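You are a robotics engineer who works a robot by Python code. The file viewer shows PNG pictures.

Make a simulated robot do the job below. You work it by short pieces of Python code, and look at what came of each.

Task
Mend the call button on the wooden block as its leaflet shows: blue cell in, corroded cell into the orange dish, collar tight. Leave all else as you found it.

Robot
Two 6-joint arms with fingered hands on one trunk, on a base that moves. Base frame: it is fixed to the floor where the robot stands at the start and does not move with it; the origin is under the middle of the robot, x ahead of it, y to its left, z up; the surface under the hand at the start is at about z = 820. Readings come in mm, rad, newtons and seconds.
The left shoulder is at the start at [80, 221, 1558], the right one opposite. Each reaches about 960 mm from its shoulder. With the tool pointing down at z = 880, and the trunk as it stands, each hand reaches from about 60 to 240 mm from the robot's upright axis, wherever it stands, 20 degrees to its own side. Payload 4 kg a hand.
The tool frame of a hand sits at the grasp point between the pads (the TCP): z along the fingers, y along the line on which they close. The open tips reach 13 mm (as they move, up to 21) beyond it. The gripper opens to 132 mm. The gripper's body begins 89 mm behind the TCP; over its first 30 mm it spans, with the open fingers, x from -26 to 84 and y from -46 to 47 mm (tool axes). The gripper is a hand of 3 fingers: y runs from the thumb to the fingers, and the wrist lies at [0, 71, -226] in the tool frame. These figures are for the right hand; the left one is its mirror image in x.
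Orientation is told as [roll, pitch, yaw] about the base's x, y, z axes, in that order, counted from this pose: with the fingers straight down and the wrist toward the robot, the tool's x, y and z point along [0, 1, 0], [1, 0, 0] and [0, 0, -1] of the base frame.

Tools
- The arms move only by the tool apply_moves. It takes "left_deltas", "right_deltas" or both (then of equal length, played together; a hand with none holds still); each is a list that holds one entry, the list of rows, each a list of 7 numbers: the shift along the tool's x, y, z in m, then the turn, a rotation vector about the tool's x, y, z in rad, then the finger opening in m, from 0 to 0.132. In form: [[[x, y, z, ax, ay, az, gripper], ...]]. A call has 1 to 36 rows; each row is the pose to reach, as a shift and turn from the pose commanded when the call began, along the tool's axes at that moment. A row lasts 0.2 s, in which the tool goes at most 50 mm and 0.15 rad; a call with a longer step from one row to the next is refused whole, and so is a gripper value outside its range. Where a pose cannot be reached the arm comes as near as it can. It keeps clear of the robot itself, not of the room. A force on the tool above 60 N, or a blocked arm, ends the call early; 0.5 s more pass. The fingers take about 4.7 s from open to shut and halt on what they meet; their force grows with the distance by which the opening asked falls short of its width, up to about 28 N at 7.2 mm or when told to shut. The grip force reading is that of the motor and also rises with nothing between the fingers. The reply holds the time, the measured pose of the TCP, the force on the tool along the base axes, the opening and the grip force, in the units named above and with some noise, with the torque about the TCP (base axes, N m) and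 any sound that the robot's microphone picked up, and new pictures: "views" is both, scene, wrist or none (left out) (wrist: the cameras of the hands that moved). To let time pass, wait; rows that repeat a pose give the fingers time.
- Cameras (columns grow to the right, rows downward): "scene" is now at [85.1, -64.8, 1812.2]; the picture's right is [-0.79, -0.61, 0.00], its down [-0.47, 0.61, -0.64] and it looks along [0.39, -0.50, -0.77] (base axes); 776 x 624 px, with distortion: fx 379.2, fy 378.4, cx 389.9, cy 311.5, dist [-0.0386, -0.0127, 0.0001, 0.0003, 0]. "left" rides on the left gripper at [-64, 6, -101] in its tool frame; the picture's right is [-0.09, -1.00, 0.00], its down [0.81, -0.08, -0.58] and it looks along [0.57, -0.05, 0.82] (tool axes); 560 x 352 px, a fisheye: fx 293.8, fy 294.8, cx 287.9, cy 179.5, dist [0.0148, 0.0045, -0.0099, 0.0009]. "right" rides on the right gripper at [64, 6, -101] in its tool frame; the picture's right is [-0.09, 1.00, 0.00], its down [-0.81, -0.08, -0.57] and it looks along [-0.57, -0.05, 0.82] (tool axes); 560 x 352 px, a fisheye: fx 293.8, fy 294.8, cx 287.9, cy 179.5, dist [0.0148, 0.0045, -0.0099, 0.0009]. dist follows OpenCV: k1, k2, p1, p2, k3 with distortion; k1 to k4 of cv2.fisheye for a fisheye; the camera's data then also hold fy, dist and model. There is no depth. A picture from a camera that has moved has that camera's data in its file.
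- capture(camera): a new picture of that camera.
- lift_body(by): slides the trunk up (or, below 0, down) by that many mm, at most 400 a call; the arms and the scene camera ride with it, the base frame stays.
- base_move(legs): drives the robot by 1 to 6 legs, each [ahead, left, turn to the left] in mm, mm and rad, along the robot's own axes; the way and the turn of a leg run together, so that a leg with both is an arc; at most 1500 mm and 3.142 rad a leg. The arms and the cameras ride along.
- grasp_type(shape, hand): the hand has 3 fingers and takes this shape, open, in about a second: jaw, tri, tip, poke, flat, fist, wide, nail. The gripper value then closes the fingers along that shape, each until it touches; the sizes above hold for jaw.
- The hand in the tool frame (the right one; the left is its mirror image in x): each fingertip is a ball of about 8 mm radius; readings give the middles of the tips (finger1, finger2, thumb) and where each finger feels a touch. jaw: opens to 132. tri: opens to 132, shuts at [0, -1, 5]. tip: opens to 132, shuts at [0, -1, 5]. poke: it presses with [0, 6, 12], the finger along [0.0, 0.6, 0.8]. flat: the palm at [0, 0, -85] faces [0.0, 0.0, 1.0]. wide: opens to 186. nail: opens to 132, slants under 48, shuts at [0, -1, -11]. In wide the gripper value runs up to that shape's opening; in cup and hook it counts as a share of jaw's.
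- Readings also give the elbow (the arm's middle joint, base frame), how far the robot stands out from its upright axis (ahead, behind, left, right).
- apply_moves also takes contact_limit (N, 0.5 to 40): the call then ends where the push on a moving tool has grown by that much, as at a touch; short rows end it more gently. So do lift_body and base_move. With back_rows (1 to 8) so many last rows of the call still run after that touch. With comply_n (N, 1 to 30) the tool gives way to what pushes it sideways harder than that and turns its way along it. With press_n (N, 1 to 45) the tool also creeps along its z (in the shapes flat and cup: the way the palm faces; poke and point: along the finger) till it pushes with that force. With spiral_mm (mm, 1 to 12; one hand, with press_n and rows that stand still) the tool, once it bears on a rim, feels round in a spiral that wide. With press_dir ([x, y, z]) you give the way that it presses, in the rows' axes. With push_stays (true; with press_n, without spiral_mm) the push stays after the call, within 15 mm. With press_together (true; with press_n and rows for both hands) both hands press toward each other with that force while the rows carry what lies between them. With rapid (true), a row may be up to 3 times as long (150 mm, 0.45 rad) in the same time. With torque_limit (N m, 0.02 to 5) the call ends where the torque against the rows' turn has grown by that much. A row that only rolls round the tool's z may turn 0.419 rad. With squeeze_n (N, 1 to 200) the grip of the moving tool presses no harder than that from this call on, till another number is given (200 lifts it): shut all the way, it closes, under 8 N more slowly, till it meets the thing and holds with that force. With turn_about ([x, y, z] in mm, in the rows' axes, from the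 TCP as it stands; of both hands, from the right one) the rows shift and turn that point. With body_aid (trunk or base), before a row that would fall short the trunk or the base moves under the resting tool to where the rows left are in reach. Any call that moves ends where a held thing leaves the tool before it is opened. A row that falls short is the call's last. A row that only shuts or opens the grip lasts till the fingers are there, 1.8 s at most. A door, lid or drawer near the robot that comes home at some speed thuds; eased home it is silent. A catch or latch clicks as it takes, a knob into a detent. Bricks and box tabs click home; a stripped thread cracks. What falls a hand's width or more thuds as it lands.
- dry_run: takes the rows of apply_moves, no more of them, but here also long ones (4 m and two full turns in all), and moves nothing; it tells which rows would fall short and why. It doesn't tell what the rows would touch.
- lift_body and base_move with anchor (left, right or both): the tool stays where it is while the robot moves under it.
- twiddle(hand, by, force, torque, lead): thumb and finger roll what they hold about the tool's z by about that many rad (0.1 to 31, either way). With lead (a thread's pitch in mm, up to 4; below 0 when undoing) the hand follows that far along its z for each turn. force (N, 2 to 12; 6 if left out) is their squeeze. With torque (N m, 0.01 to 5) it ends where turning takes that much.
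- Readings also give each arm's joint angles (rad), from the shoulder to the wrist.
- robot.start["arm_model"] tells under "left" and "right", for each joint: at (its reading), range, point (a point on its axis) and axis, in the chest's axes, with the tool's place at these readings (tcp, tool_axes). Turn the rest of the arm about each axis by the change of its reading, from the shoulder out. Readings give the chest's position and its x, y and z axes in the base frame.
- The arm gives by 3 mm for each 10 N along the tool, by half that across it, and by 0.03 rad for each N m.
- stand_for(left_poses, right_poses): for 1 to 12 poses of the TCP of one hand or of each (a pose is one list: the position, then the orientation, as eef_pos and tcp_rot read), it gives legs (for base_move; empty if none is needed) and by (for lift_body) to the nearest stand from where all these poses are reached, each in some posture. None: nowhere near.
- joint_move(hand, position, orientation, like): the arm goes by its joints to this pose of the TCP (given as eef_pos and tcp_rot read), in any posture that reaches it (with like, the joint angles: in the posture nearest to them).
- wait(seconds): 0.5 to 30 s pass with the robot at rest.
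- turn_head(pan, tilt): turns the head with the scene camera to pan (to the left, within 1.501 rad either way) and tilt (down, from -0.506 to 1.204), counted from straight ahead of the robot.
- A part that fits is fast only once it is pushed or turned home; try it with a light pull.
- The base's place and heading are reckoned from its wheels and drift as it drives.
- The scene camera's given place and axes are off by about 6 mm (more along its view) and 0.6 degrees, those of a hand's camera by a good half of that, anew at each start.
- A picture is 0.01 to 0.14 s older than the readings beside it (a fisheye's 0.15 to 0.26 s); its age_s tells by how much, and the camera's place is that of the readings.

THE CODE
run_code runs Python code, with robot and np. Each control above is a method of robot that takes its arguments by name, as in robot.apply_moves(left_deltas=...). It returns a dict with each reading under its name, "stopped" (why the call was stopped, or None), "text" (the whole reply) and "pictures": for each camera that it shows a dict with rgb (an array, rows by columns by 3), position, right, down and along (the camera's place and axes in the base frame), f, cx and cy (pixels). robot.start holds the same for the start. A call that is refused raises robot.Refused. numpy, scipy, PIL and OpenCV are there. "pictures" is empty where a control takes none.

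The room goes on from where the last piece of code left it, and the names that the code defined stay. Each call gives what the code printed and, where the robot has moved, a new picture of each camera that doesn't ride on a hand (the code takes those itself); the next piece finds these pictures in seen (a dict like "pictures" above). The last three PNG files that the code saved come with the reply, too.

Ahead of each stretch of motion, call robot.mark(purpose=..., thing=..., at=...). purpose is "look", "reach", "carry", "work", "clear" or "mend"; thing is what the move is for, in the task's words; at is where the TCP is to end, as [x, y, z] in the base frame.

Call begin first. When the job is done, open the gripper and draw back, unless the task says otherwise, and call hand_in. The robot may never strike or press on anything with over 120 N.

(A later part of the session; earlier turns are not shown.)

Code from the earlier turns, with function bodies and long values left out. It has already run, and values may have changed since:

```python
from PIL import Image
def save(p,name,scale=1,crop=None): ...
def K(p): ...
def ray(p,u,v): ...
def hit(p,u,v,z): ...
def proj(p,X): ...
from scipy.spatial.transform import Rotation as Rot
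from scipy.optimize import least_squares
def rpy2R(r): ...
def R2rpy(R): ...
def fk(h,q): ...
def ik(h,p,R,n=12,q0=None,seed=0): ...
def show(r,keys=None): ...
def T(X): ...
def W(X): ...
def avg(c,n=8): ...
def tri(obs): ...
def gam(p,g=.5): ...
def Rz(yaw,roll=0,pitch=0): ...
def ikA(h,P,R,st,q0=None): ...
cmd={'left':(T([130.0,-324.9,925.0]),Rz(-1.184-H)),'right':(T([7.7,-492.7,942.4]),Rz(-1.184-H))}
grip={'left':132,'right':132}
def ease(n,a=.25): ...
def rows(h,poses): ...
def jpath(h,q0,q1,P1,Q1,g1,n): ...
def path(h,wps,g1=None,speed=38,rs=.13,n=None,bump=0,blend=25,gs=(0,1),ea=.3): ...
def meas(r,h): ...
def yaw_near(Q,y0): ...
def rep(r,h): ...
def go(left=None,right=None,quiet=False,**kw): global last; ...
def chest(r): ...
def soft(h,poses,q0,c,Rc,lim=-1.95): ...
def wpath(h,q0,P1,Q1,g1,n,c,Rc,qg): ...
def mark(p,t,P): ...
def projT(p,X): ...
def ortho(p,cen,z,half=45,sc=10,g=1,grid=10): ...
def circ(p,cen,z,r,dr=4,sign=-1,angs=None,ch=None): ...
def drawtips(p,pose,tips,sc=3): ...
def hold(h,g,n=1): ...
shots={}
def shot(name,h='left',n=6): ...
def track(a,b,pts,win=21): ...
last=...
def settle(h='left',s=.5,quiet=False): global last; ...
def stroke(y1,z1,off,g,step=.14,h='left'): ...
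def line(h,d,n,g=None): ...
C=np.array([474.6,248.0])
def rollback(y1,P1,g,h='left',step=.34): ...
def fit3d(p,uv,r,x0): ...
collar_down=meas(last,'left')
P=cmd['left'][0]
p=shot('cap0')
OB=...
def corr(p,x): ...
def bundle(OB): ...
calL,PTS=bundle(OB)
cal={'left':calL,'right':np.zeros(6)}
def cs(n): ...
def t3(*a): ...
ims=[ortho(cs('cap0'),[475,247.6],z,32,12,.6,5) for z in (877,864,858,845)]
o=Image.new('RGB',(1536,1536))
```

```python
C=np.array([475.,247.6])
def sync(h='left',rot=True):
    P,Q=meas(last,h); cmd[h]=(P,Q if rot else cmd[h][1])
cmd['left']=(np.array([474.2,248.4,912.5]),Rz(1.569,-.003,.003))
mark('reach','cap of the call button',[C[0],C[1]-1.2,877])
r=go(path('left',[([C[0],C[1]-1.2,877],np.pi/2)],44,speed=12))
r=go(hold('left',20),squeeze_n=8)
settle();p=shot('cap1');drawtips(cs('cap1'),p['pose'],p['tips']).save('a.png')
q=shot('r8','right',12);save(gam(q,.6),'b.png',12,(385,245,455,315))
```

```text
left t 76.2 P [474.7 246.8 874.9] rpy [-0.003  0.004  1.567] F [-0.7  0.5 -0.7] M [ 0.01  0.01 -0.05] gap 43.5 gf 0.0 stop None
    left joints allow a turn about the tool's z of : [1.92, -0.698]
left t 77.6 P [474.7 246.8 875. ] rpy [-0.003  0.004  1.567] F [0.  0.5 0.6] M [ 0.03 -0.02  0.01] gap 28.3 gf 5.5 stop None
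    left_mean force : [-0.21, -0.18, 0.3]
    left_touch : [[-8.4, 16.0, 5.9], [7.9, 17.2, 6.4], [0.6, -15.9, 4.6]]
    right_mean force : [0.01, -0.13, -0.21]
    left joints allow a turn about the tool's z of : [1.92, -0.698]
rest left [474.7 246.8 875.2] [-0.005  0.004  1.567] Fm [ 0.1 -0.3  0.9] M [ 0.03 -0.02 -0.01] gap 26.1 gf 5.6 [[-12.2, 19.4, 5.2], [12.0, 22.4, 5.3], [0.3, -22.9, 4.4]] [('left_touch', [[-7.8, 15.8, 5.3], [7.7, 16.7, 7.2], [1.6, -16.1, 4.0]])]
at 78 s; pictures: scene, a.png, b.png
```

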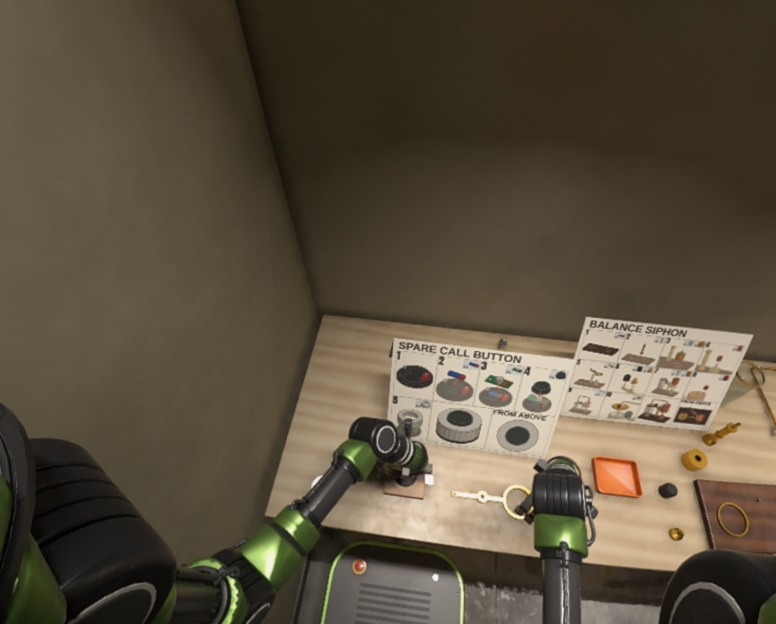

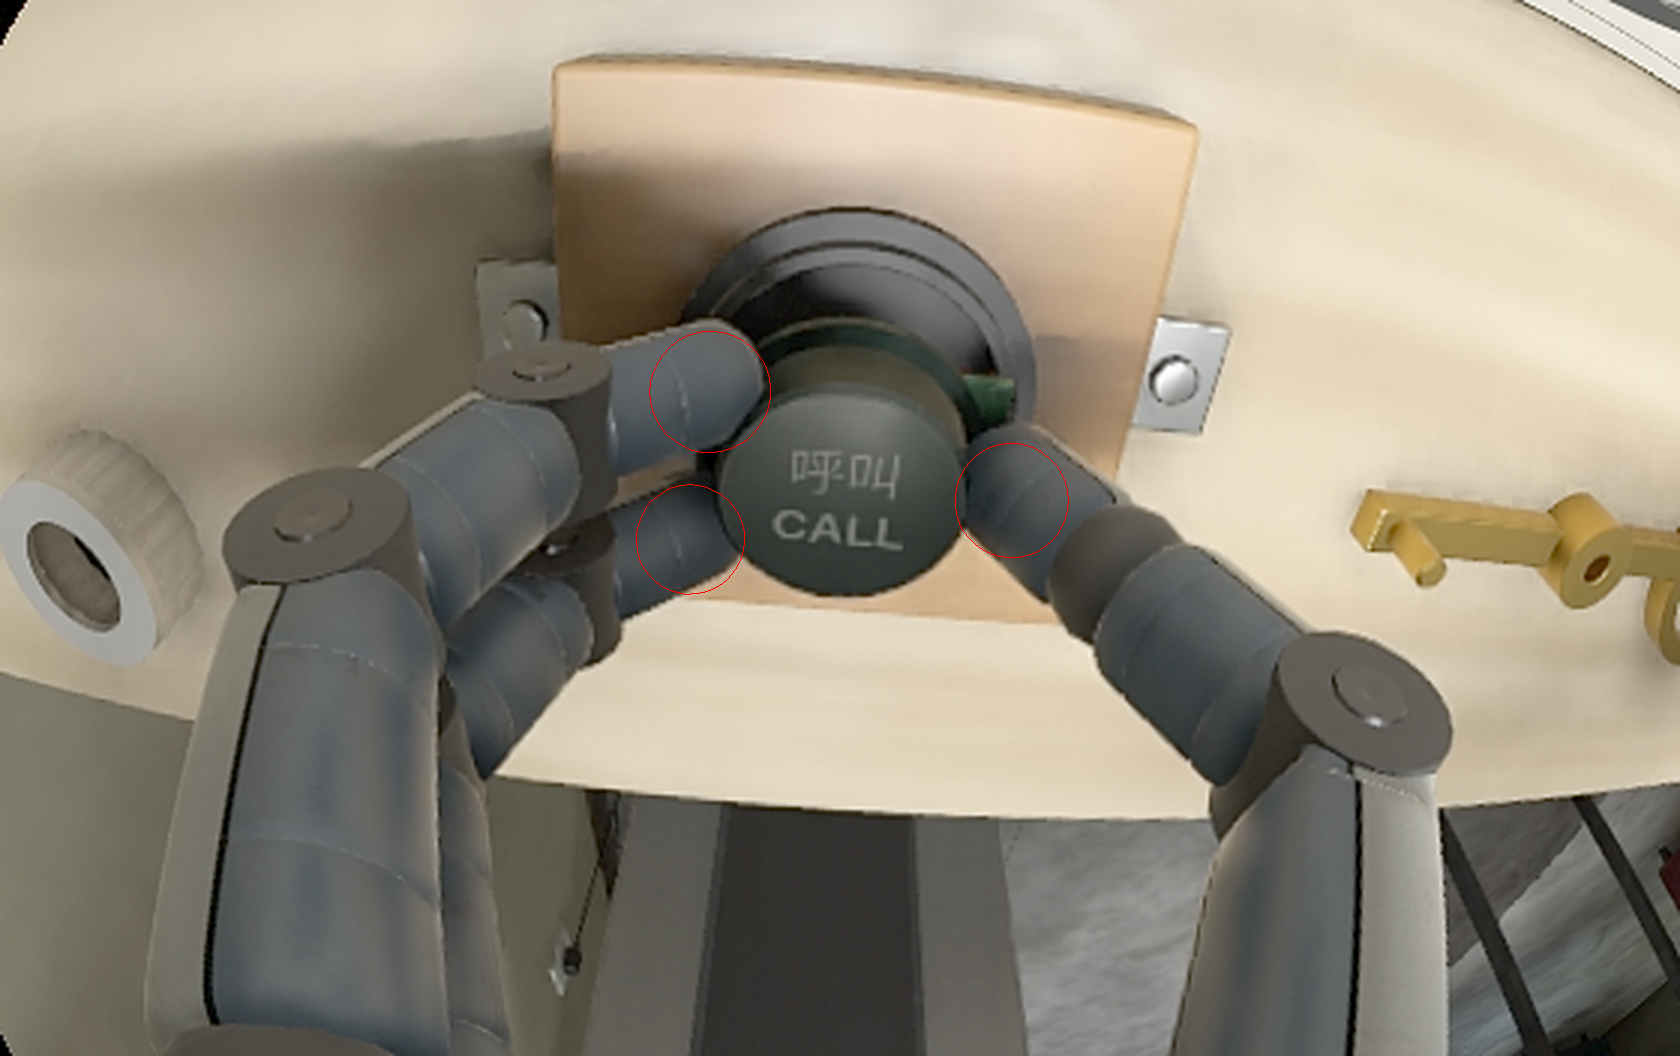

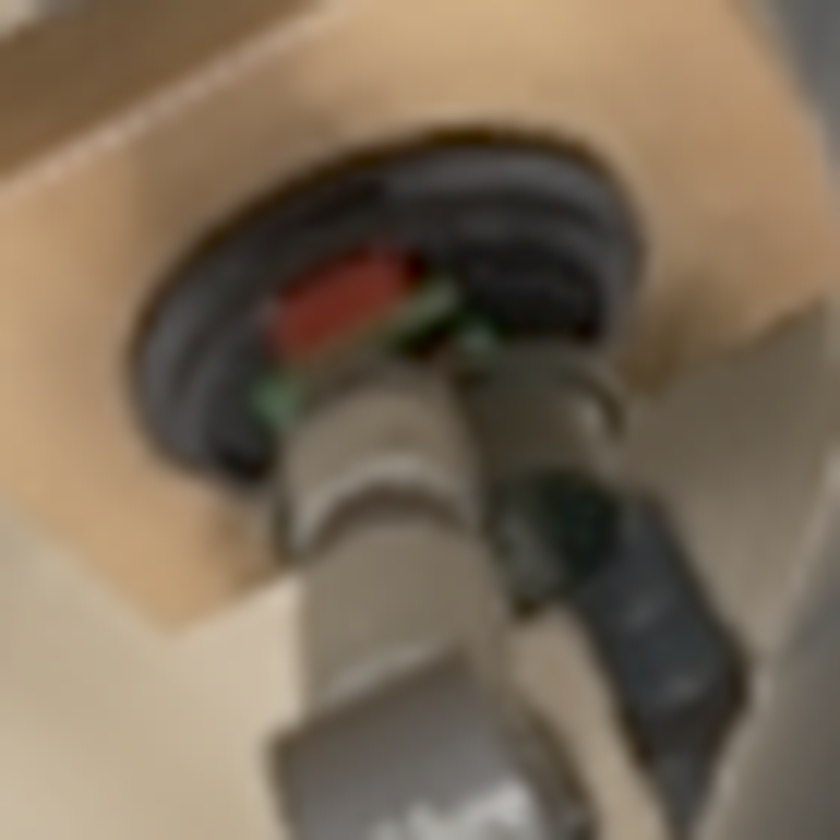

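```python
cap_pose=meas(last,'left')
mark('carry','cap of the call button',cmd['left'][0]+[0,0,26])
P,Q=cmd['left']
r=go([(P+[0,0,dz],Q,20) for dz in(1.5,3.5,6,9,13,17,22,26)],contact_limit=8)
settle();p=shot('cap2');drawtips(cs('cap2'),p['pose'],p['tips']).crop((400,100,1300,700)).save('a.png')
q=shot('r9','right',12);save(gam(q,.6),'b.png',12,(385,245,465,325))
```

```text
left t 80.2 P [475.7 246.  901.5] rpy [-0.003  0.004  1.567] F [-1.3 -0.3 -0.1] M [-0.01 -0.01 -0.01] gap 26.0 gf 5.5 stop None
    left_touch : [[-8.2, 15.2, 5.8], [8.4, 16.3, 6.0], [0.8, -15.6, 4.4]]
    left joints allow a turn about the tool's z of : [1.571, -0.698]
rest left [475.8 245.9 901.7] [-0.005  0.004  1.567] Fm [ 0.2 -0.2  0.1] M [ 0.01 -0.01 -0.01] gap 26.0 gf 5.6 [[-12.1, 20.8, 4.5], [12.0, 22.4, 5.3], [0.3, -22.9, 4.4]] [('left_touch', [[-7.9, 14.7, 6.2], [8.6, 17.4, 5.7], [0.3, -16.0, 4.8]])]
at 81 s; pictures: scene, a.png, b.png
```

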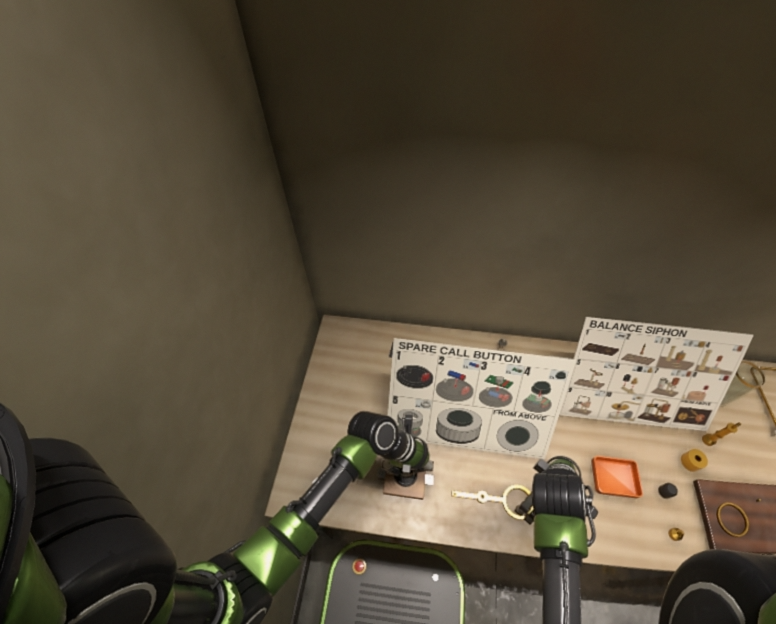

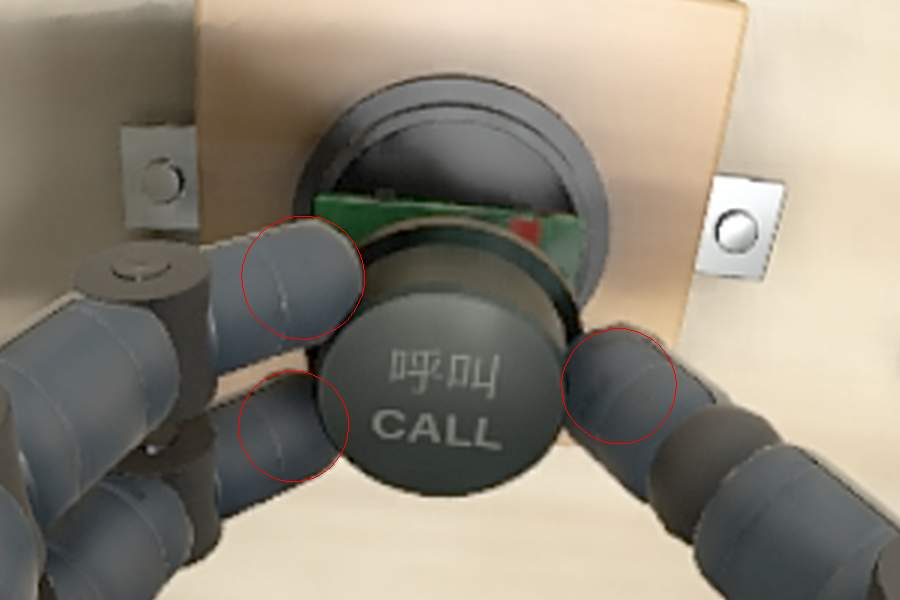

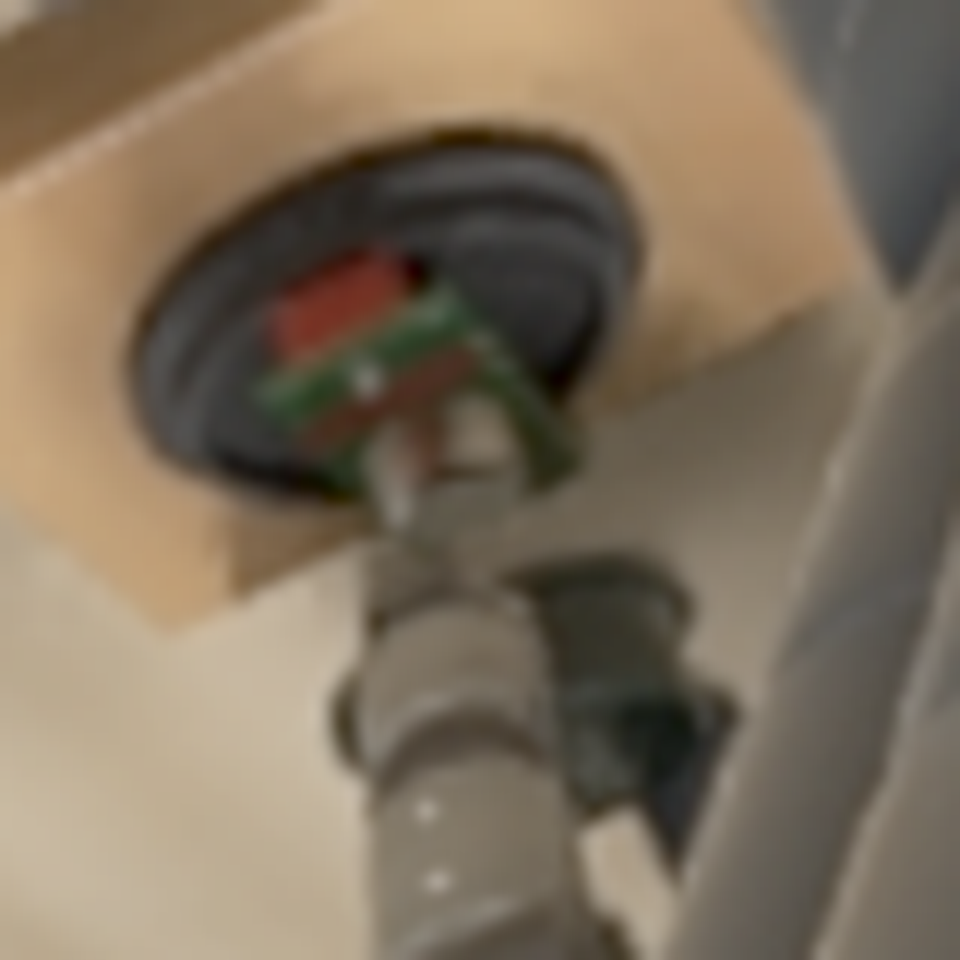

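```python
PK=np.array([530,450.])
mark('carry','cap of the call button',[*PK,833])
P=cmd['left'][0]
r=go(path('left',[([PK[0]-12,PK[1]-45,900],np.pi/2),([*PK,885],np.pi/2),([*PK,845],np.pi/2)],speed=36))
if not r['stopped']:
    r=go(line('left',[0,0,-16],8),contact_limit=2.5)
settle();p=shot('cap3');drawtips(cs('cap3'),p['pose'],p['tips']).save('a.png')
q=shot('r10','right',12);save(gam(q,.6),'b.png',12,(385,245,465,325))
```

```text
left t 83.7 P [532.4 451.7 846.4] rpy [-0.002  0.001  1.57 ] F [ 0.2  0.1 -0.1] M [-0.01  0.    0.03] gap 28.4 gf 5.4 stop None
    left_touch : [[-7.7, 15.0, 6.5], [8.5, 17.6, 5.9], [0.8, -16.2, 4.2]]
    left joints allow a turn about the tool's z of : [4.538, -1.396]
left t 85.9 P [529.6 451.3 834.3] rpy [-0.002  0.     1.57 ] F [ 0.2  0.  -0.7] M [0. 0. 0.] gap 26.5 gf 7.1 stop stopped in row 8 (left hand): the force on the tool changed by as much as was asked; the commanded pose now lies on the row's line, as far along as the tool got
    left_touch : [[-8.3, 14.9, 6.6], [7.8, 16.3, 6.0], [0.9, -16.0, 3.6]]
    left joints allow a turn about the tool's z of : [4.538, -1.396]
    stopped in row 8 (left hand) : the force on the tool changed by as much as was asked; the commanded pose now lies on the row's line, as far along as the tool got
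rest left [529.3 451.1 834.1] [-0.002  0.     1.57 ] Fm [ 0.  -0.1  0.2] M [ 0.03 -0.01  0.  ] gap 27.4 gf 6.1 [[-12.1, 19.6, 4.8], [11.3, 21.9, 5.7], [-0.3, -23.4, 4.2]] [('left_touch', [[-8.5, 15.6, 8.0], [8.9, 16.7, 6.0], [1.6, -15.9, 3.5]])]
at 86 s; pictures: scene, a.png, b.png
```

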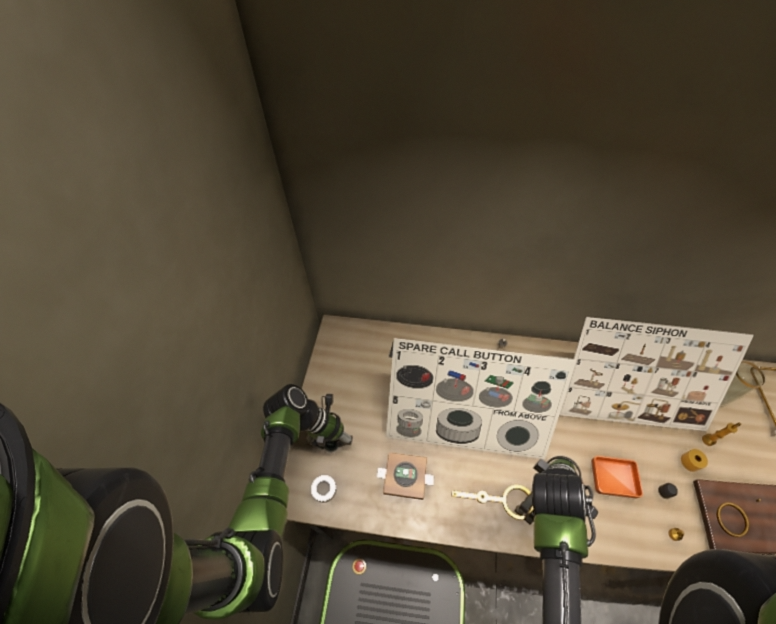

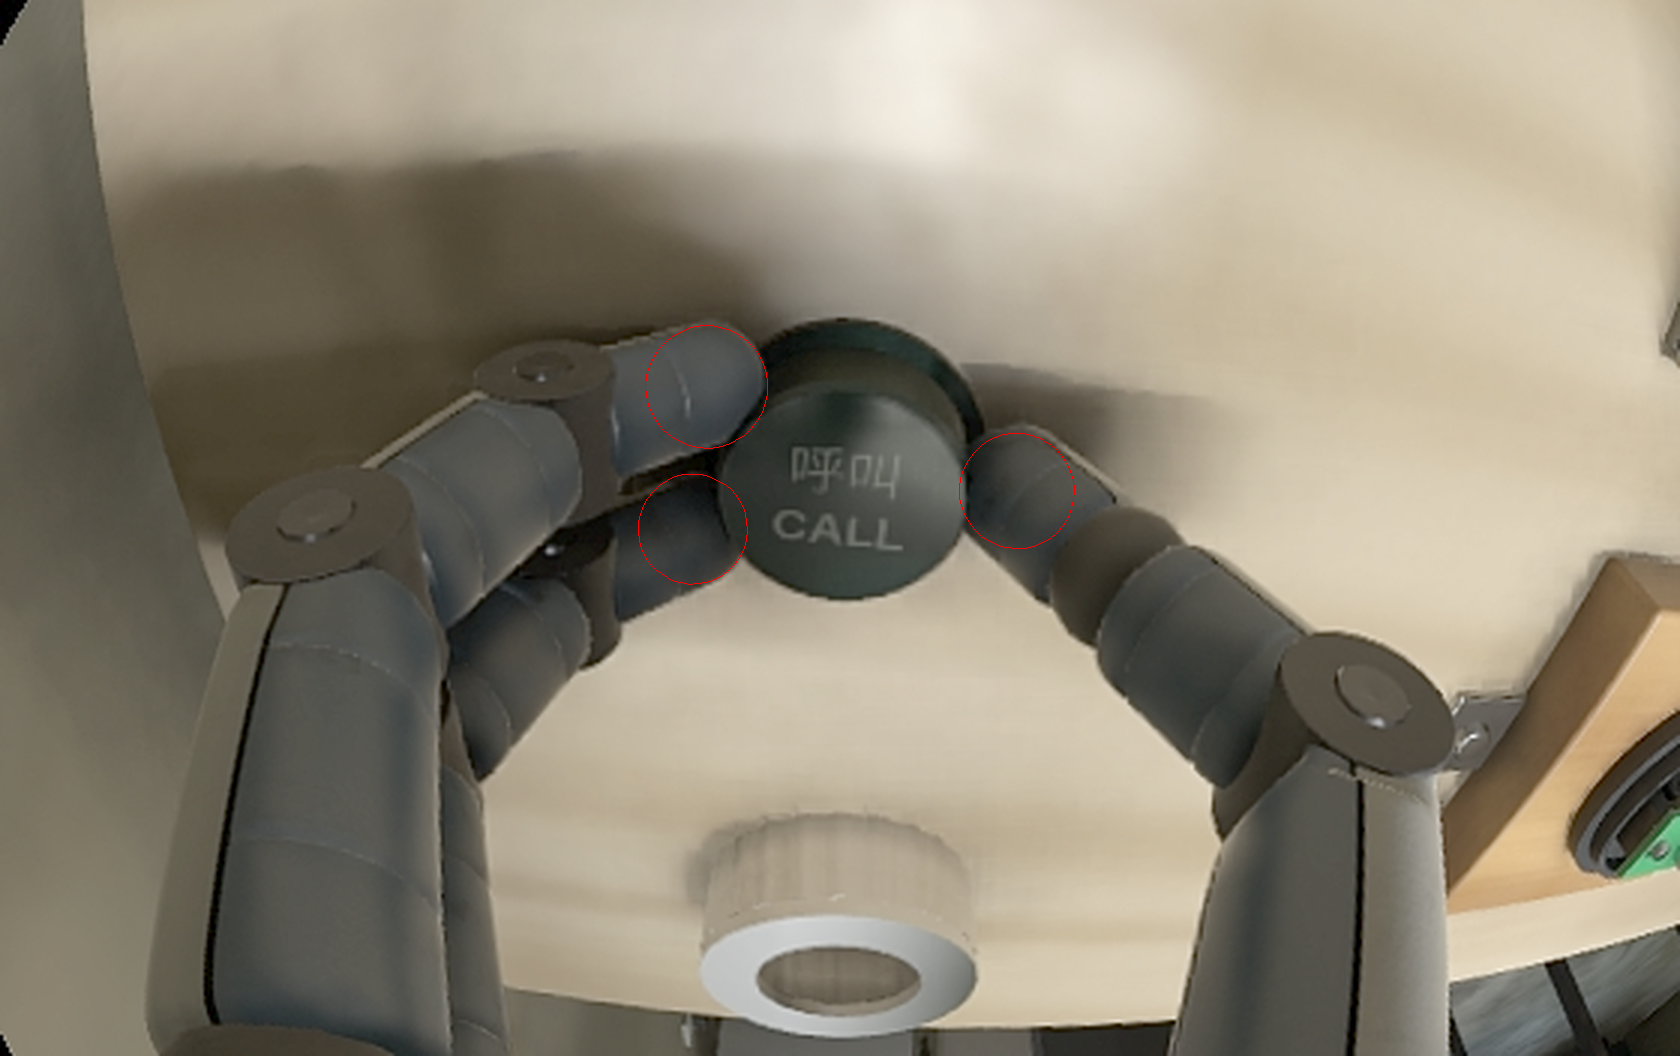

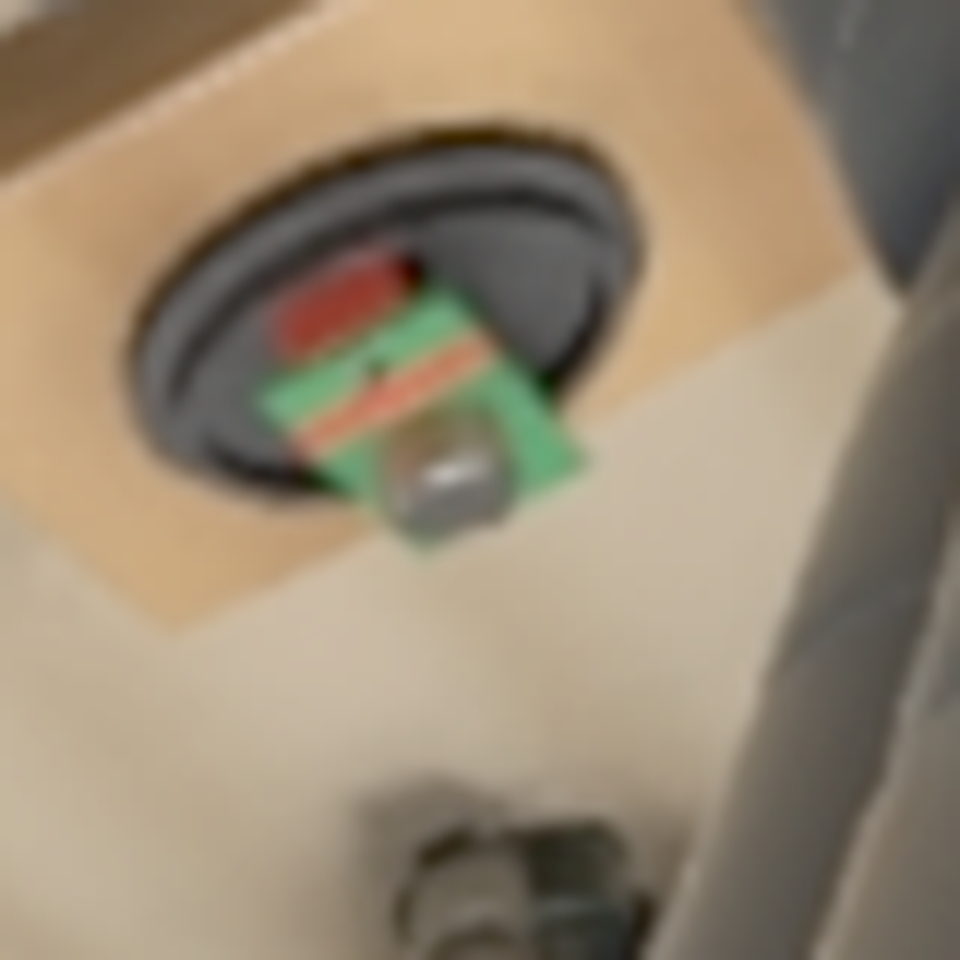

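```python
cap_down=meas(last,'left');cmd['left']=(cap_down[0],Rz(np.pi/2))
mark('clear','cap of the call button',cmd['left'][0]+[0,0,40])
r=go([(cmd['left'][0]+[0,0,0],Rz(np.pi/2),44)],quiet=True)
mark('reach','green board',[*C,900])
P=cmd['left'][0]
r=go(path('left',[(P+[0,0,40],np.pi/2),([C[0]+18,C[1]+70,905],np.pi/2),([C[0],C[1]-2,900],np.pi/2)],26,speed=36,gs=(.4,1)))
settle();p=shot('board0');drawtips(cs('board0'),p['pose'],p['tips']).save('a.png')
def multi(p,cen,zs,half=32,sc=12,g=.6,name='b.png'):
    ims=[ortho(p,cen,z,half,sc,g,5) for z in zs];n=ims[0].width
    o=Image.new('RGB',(n*min(2,len(ims)),n*((len(ims)+1)//2)));[o.paste(im,(n*(i%2),n*(i//2))) for i,im in enumerate(ims)];o.save(name)
multi(cs('board0'),C,(859,869))
```

```text
left t 88.8 P [530.1 450.  842.5] rpy [-0.002  0.001  1.57 ] F [ 0.9  0.4 -0.4] M [0.01 0.01 0.03] gap 44.4 gf 0.1 stop stopped in row 2 (left hand): the held thing left the tool; the commanded pose is now the measured one
    left joints allow a turn about the tool's z of : [4.538, -1.396]
    stopped in row 2 (left hand) : the held thing left the tool; the commanded pose is now the measured one
rest left [530.3 450.  842.6] [-0.002  0.001  1.57 ] Fm [-0.3 -0.2 -0.2] M [-0.02 -0.    0.01] gap 44.4 gf 0.0 [[-12.1, 28.2, 4.6], [12.0, 29.6, 4.4], [-0.2, -31.6, 3.7]] []
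at 89 s; pictures: scene, a.png, b.png
```

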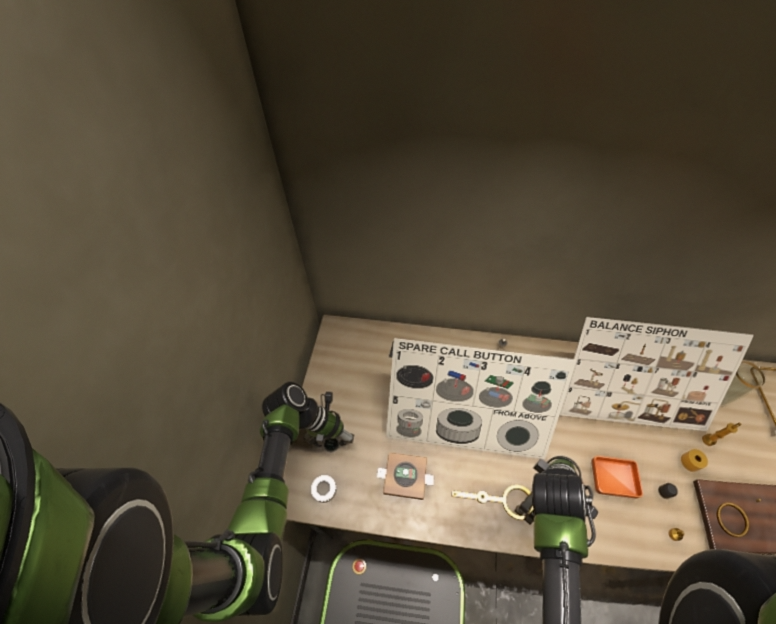

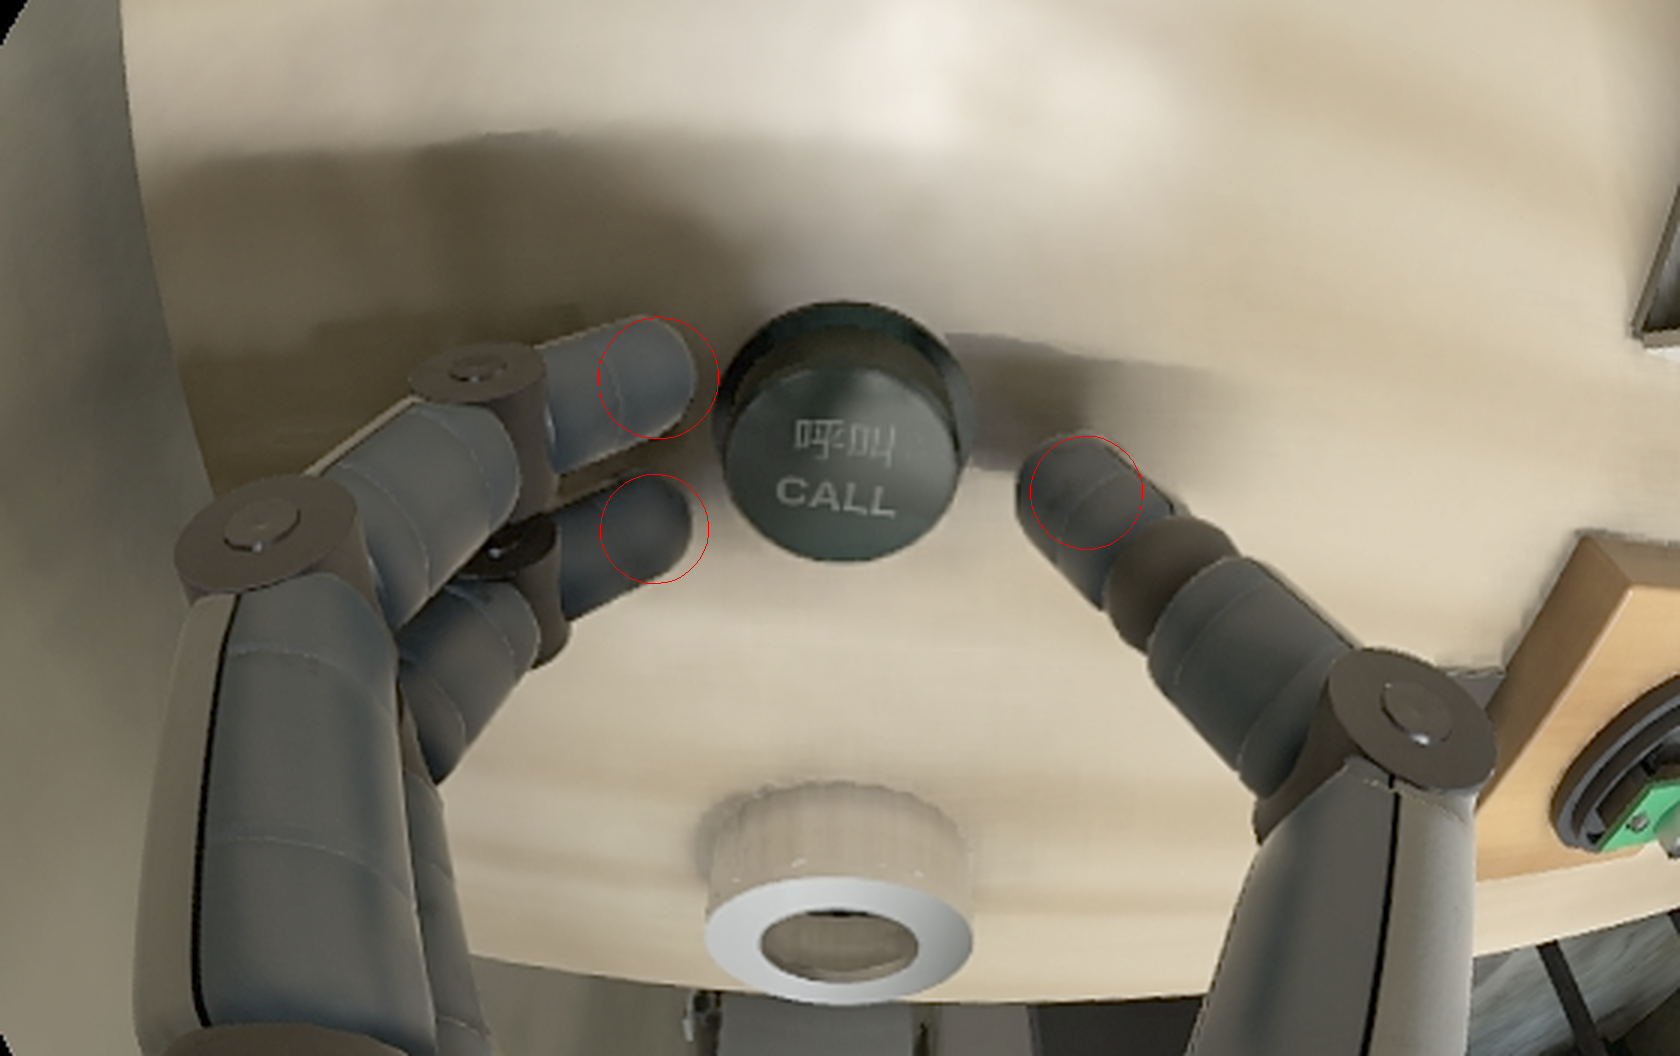

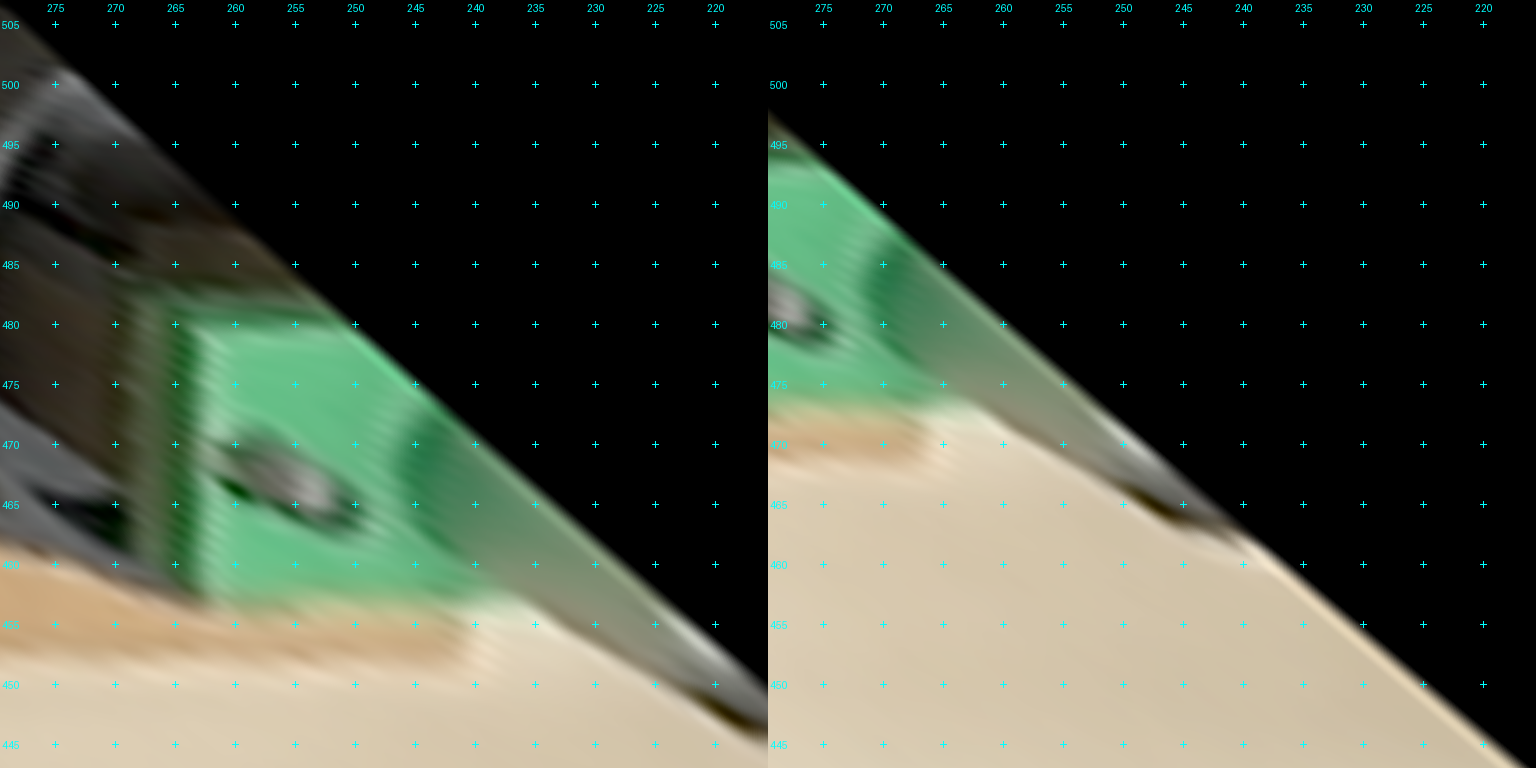

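```python
shots['cap4']=shots['board0']
grip['left']=44
P=cmd['left'][0]
r=go(path('left',[(P+[0,0,32],np.pi/2),([C[0]+18,C[1]+70,905],np.pi/2),([C[0],C[1]-2,900],np.pi/2)],26,speed=36,gs=(.4,1)))
settle();p=shot('board0');drawtips(cs('board0'),p['pose'],p['tips']).save('a.png')
multi(cs('board0'),C,(862,872))
```

```text
left t 91.8 P [477.4 247.5 902.3] rpy [-0.002  0.     1.57 ] F [ 0.6 -0.   0.4] M [-0.01 -0.03 -0.01] gap 27.7 gf 0.0 stop None
    left joints allow a turn about the tool's z of : [1.571, -0.698]
rest left [477.4 247.6 902.3] [-0.002  0.001  1.57 ] Fm [-0.2 -0.   0.1] M [-0.01  0.08  0.  ] gap 25.1 gf 0.1 [[-11.8, 20.9, 5.0], [11.9, 21.1, 5.3], [-1.2, -21.6, 5.0]] []
at 92 s; pictures: scene, a.png, b.png
```

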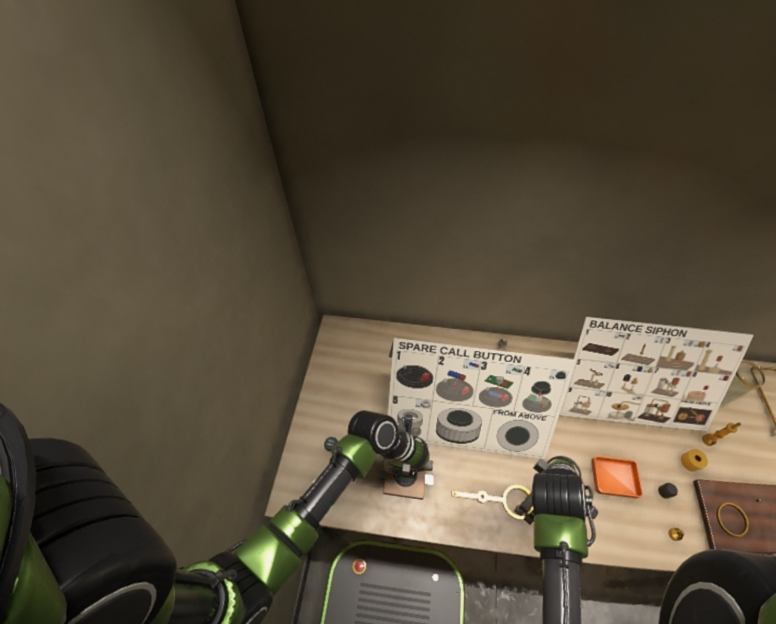

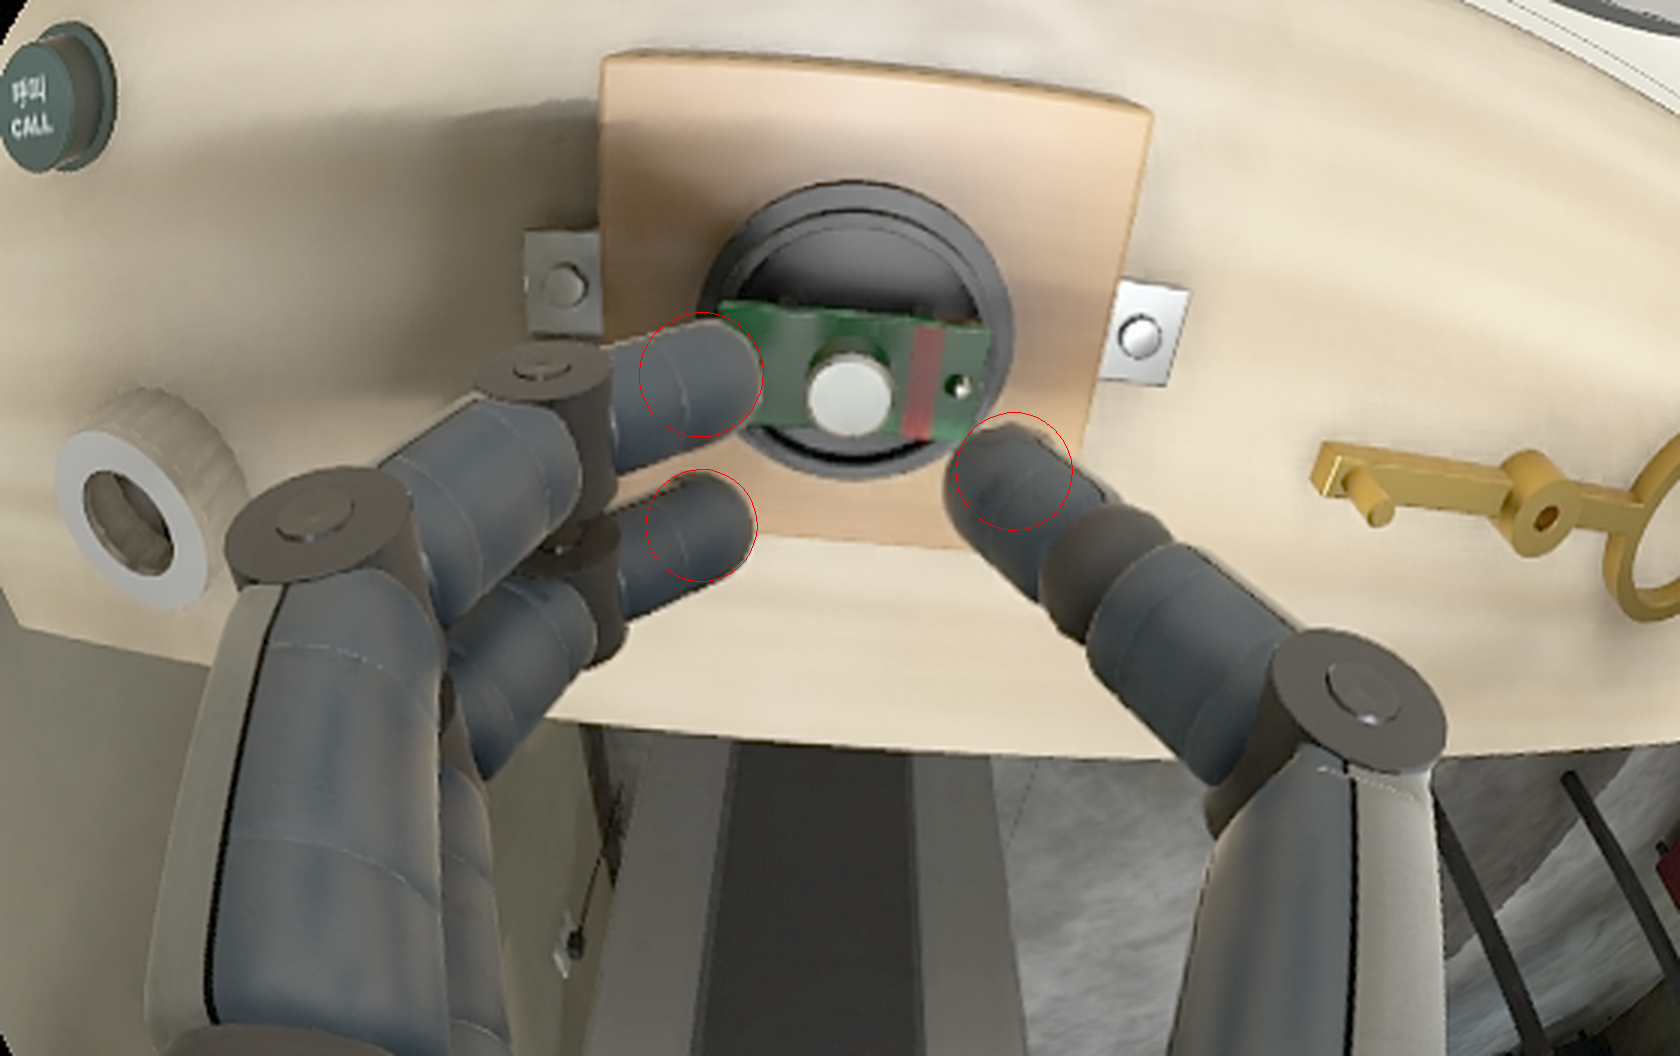

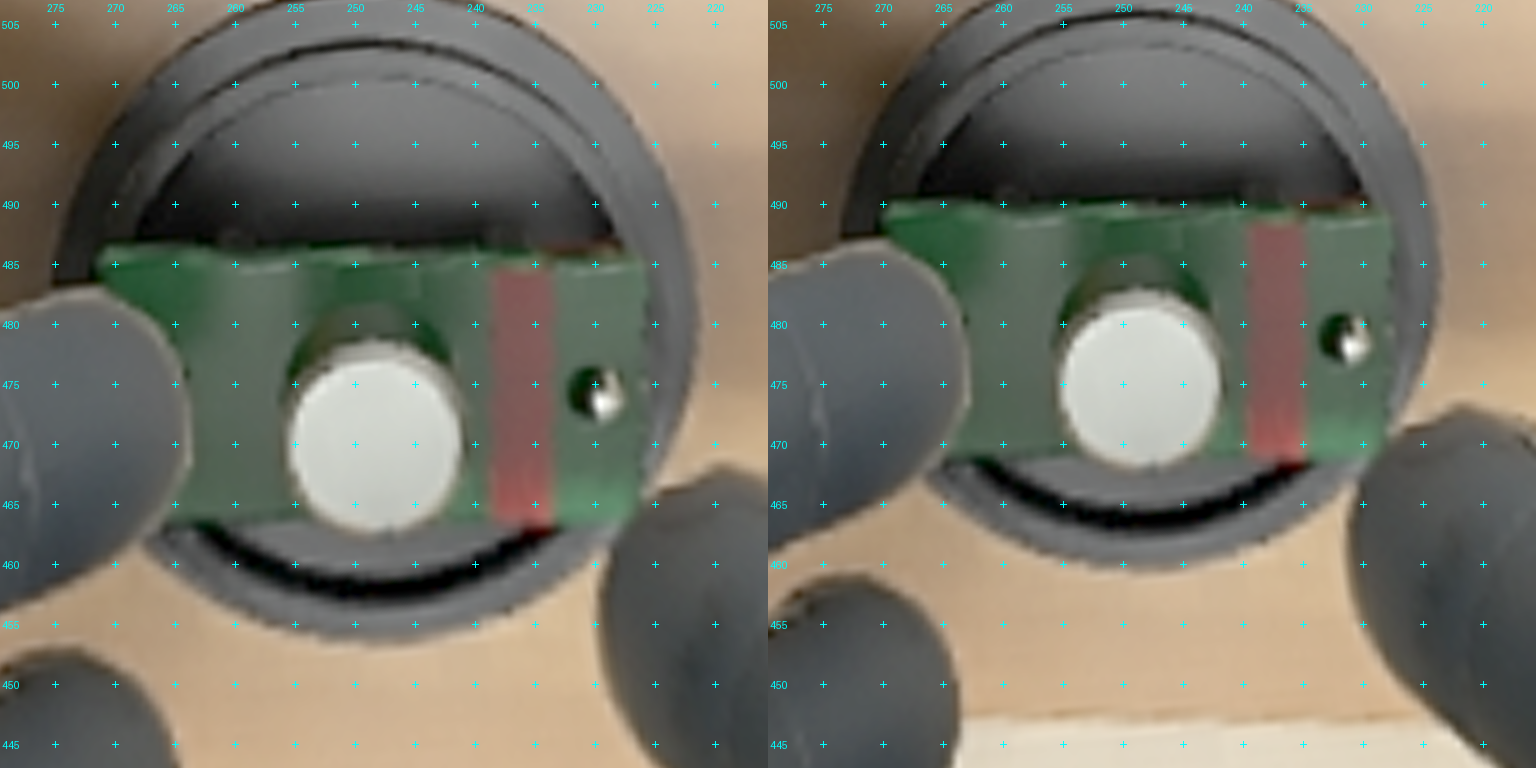

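```python
cmd['left']=(np.array([476.8,247.2,901.7]),Rz(np.pi/2))
pp=path('left',[([*C,892],.55),([*C,882],0.03),([*C,865.8],0)],36,speed=14,rs=.14,blend=6,gs=(0,.5))
print(len(pp),robot.dry_run(left_deltas=rows('left',pp))['text'])
mark('reach','green board',[*C,865.8])
r=go(pp)
settle();p=shot('board1');drawtips(cs('board1'),p['pose'],p['tips']).save('a.png')
multi(cs('board1'),C,(863,872))
q=shot('r11','right',12);save(gam(q,.6),'c.png',12,(385,245,465,325))
```

```text
17 every row is in reach
left fingertips at the last pose, as now bent (base frame): [[404.0, -369.0, 860.0], [427.0, -360.0, 860.0], [399.0, -325.0, 861.0]]
left t 96.5 P [473.3 247.6 866.3] rpy [0.001 0.    0.   ] F [-0.7 -0.4  0.1] M [-0.01  0.   -0.01] gap 33.9 gf 0.0 stop None
    left joints allow a turn about the tool's z of : [3.665, -2.269]
rest left [473.2 247.6 866.3] [0.001 0.    0.   ] Fm [ 0.6 -0.2 -0.1] M [ 0.    0.01 -0.01] gap 33.9 gf 0.0 [[-12.1, 25.9, 5.9], [12.4, 26.2, 6.4], [0.4, -27.8, 3.9]] [('left_touch', [[-6.9, 24.2, 15.9], None, None])]
at 97 s; pictures: scene, a.png, b.png, c.png
```

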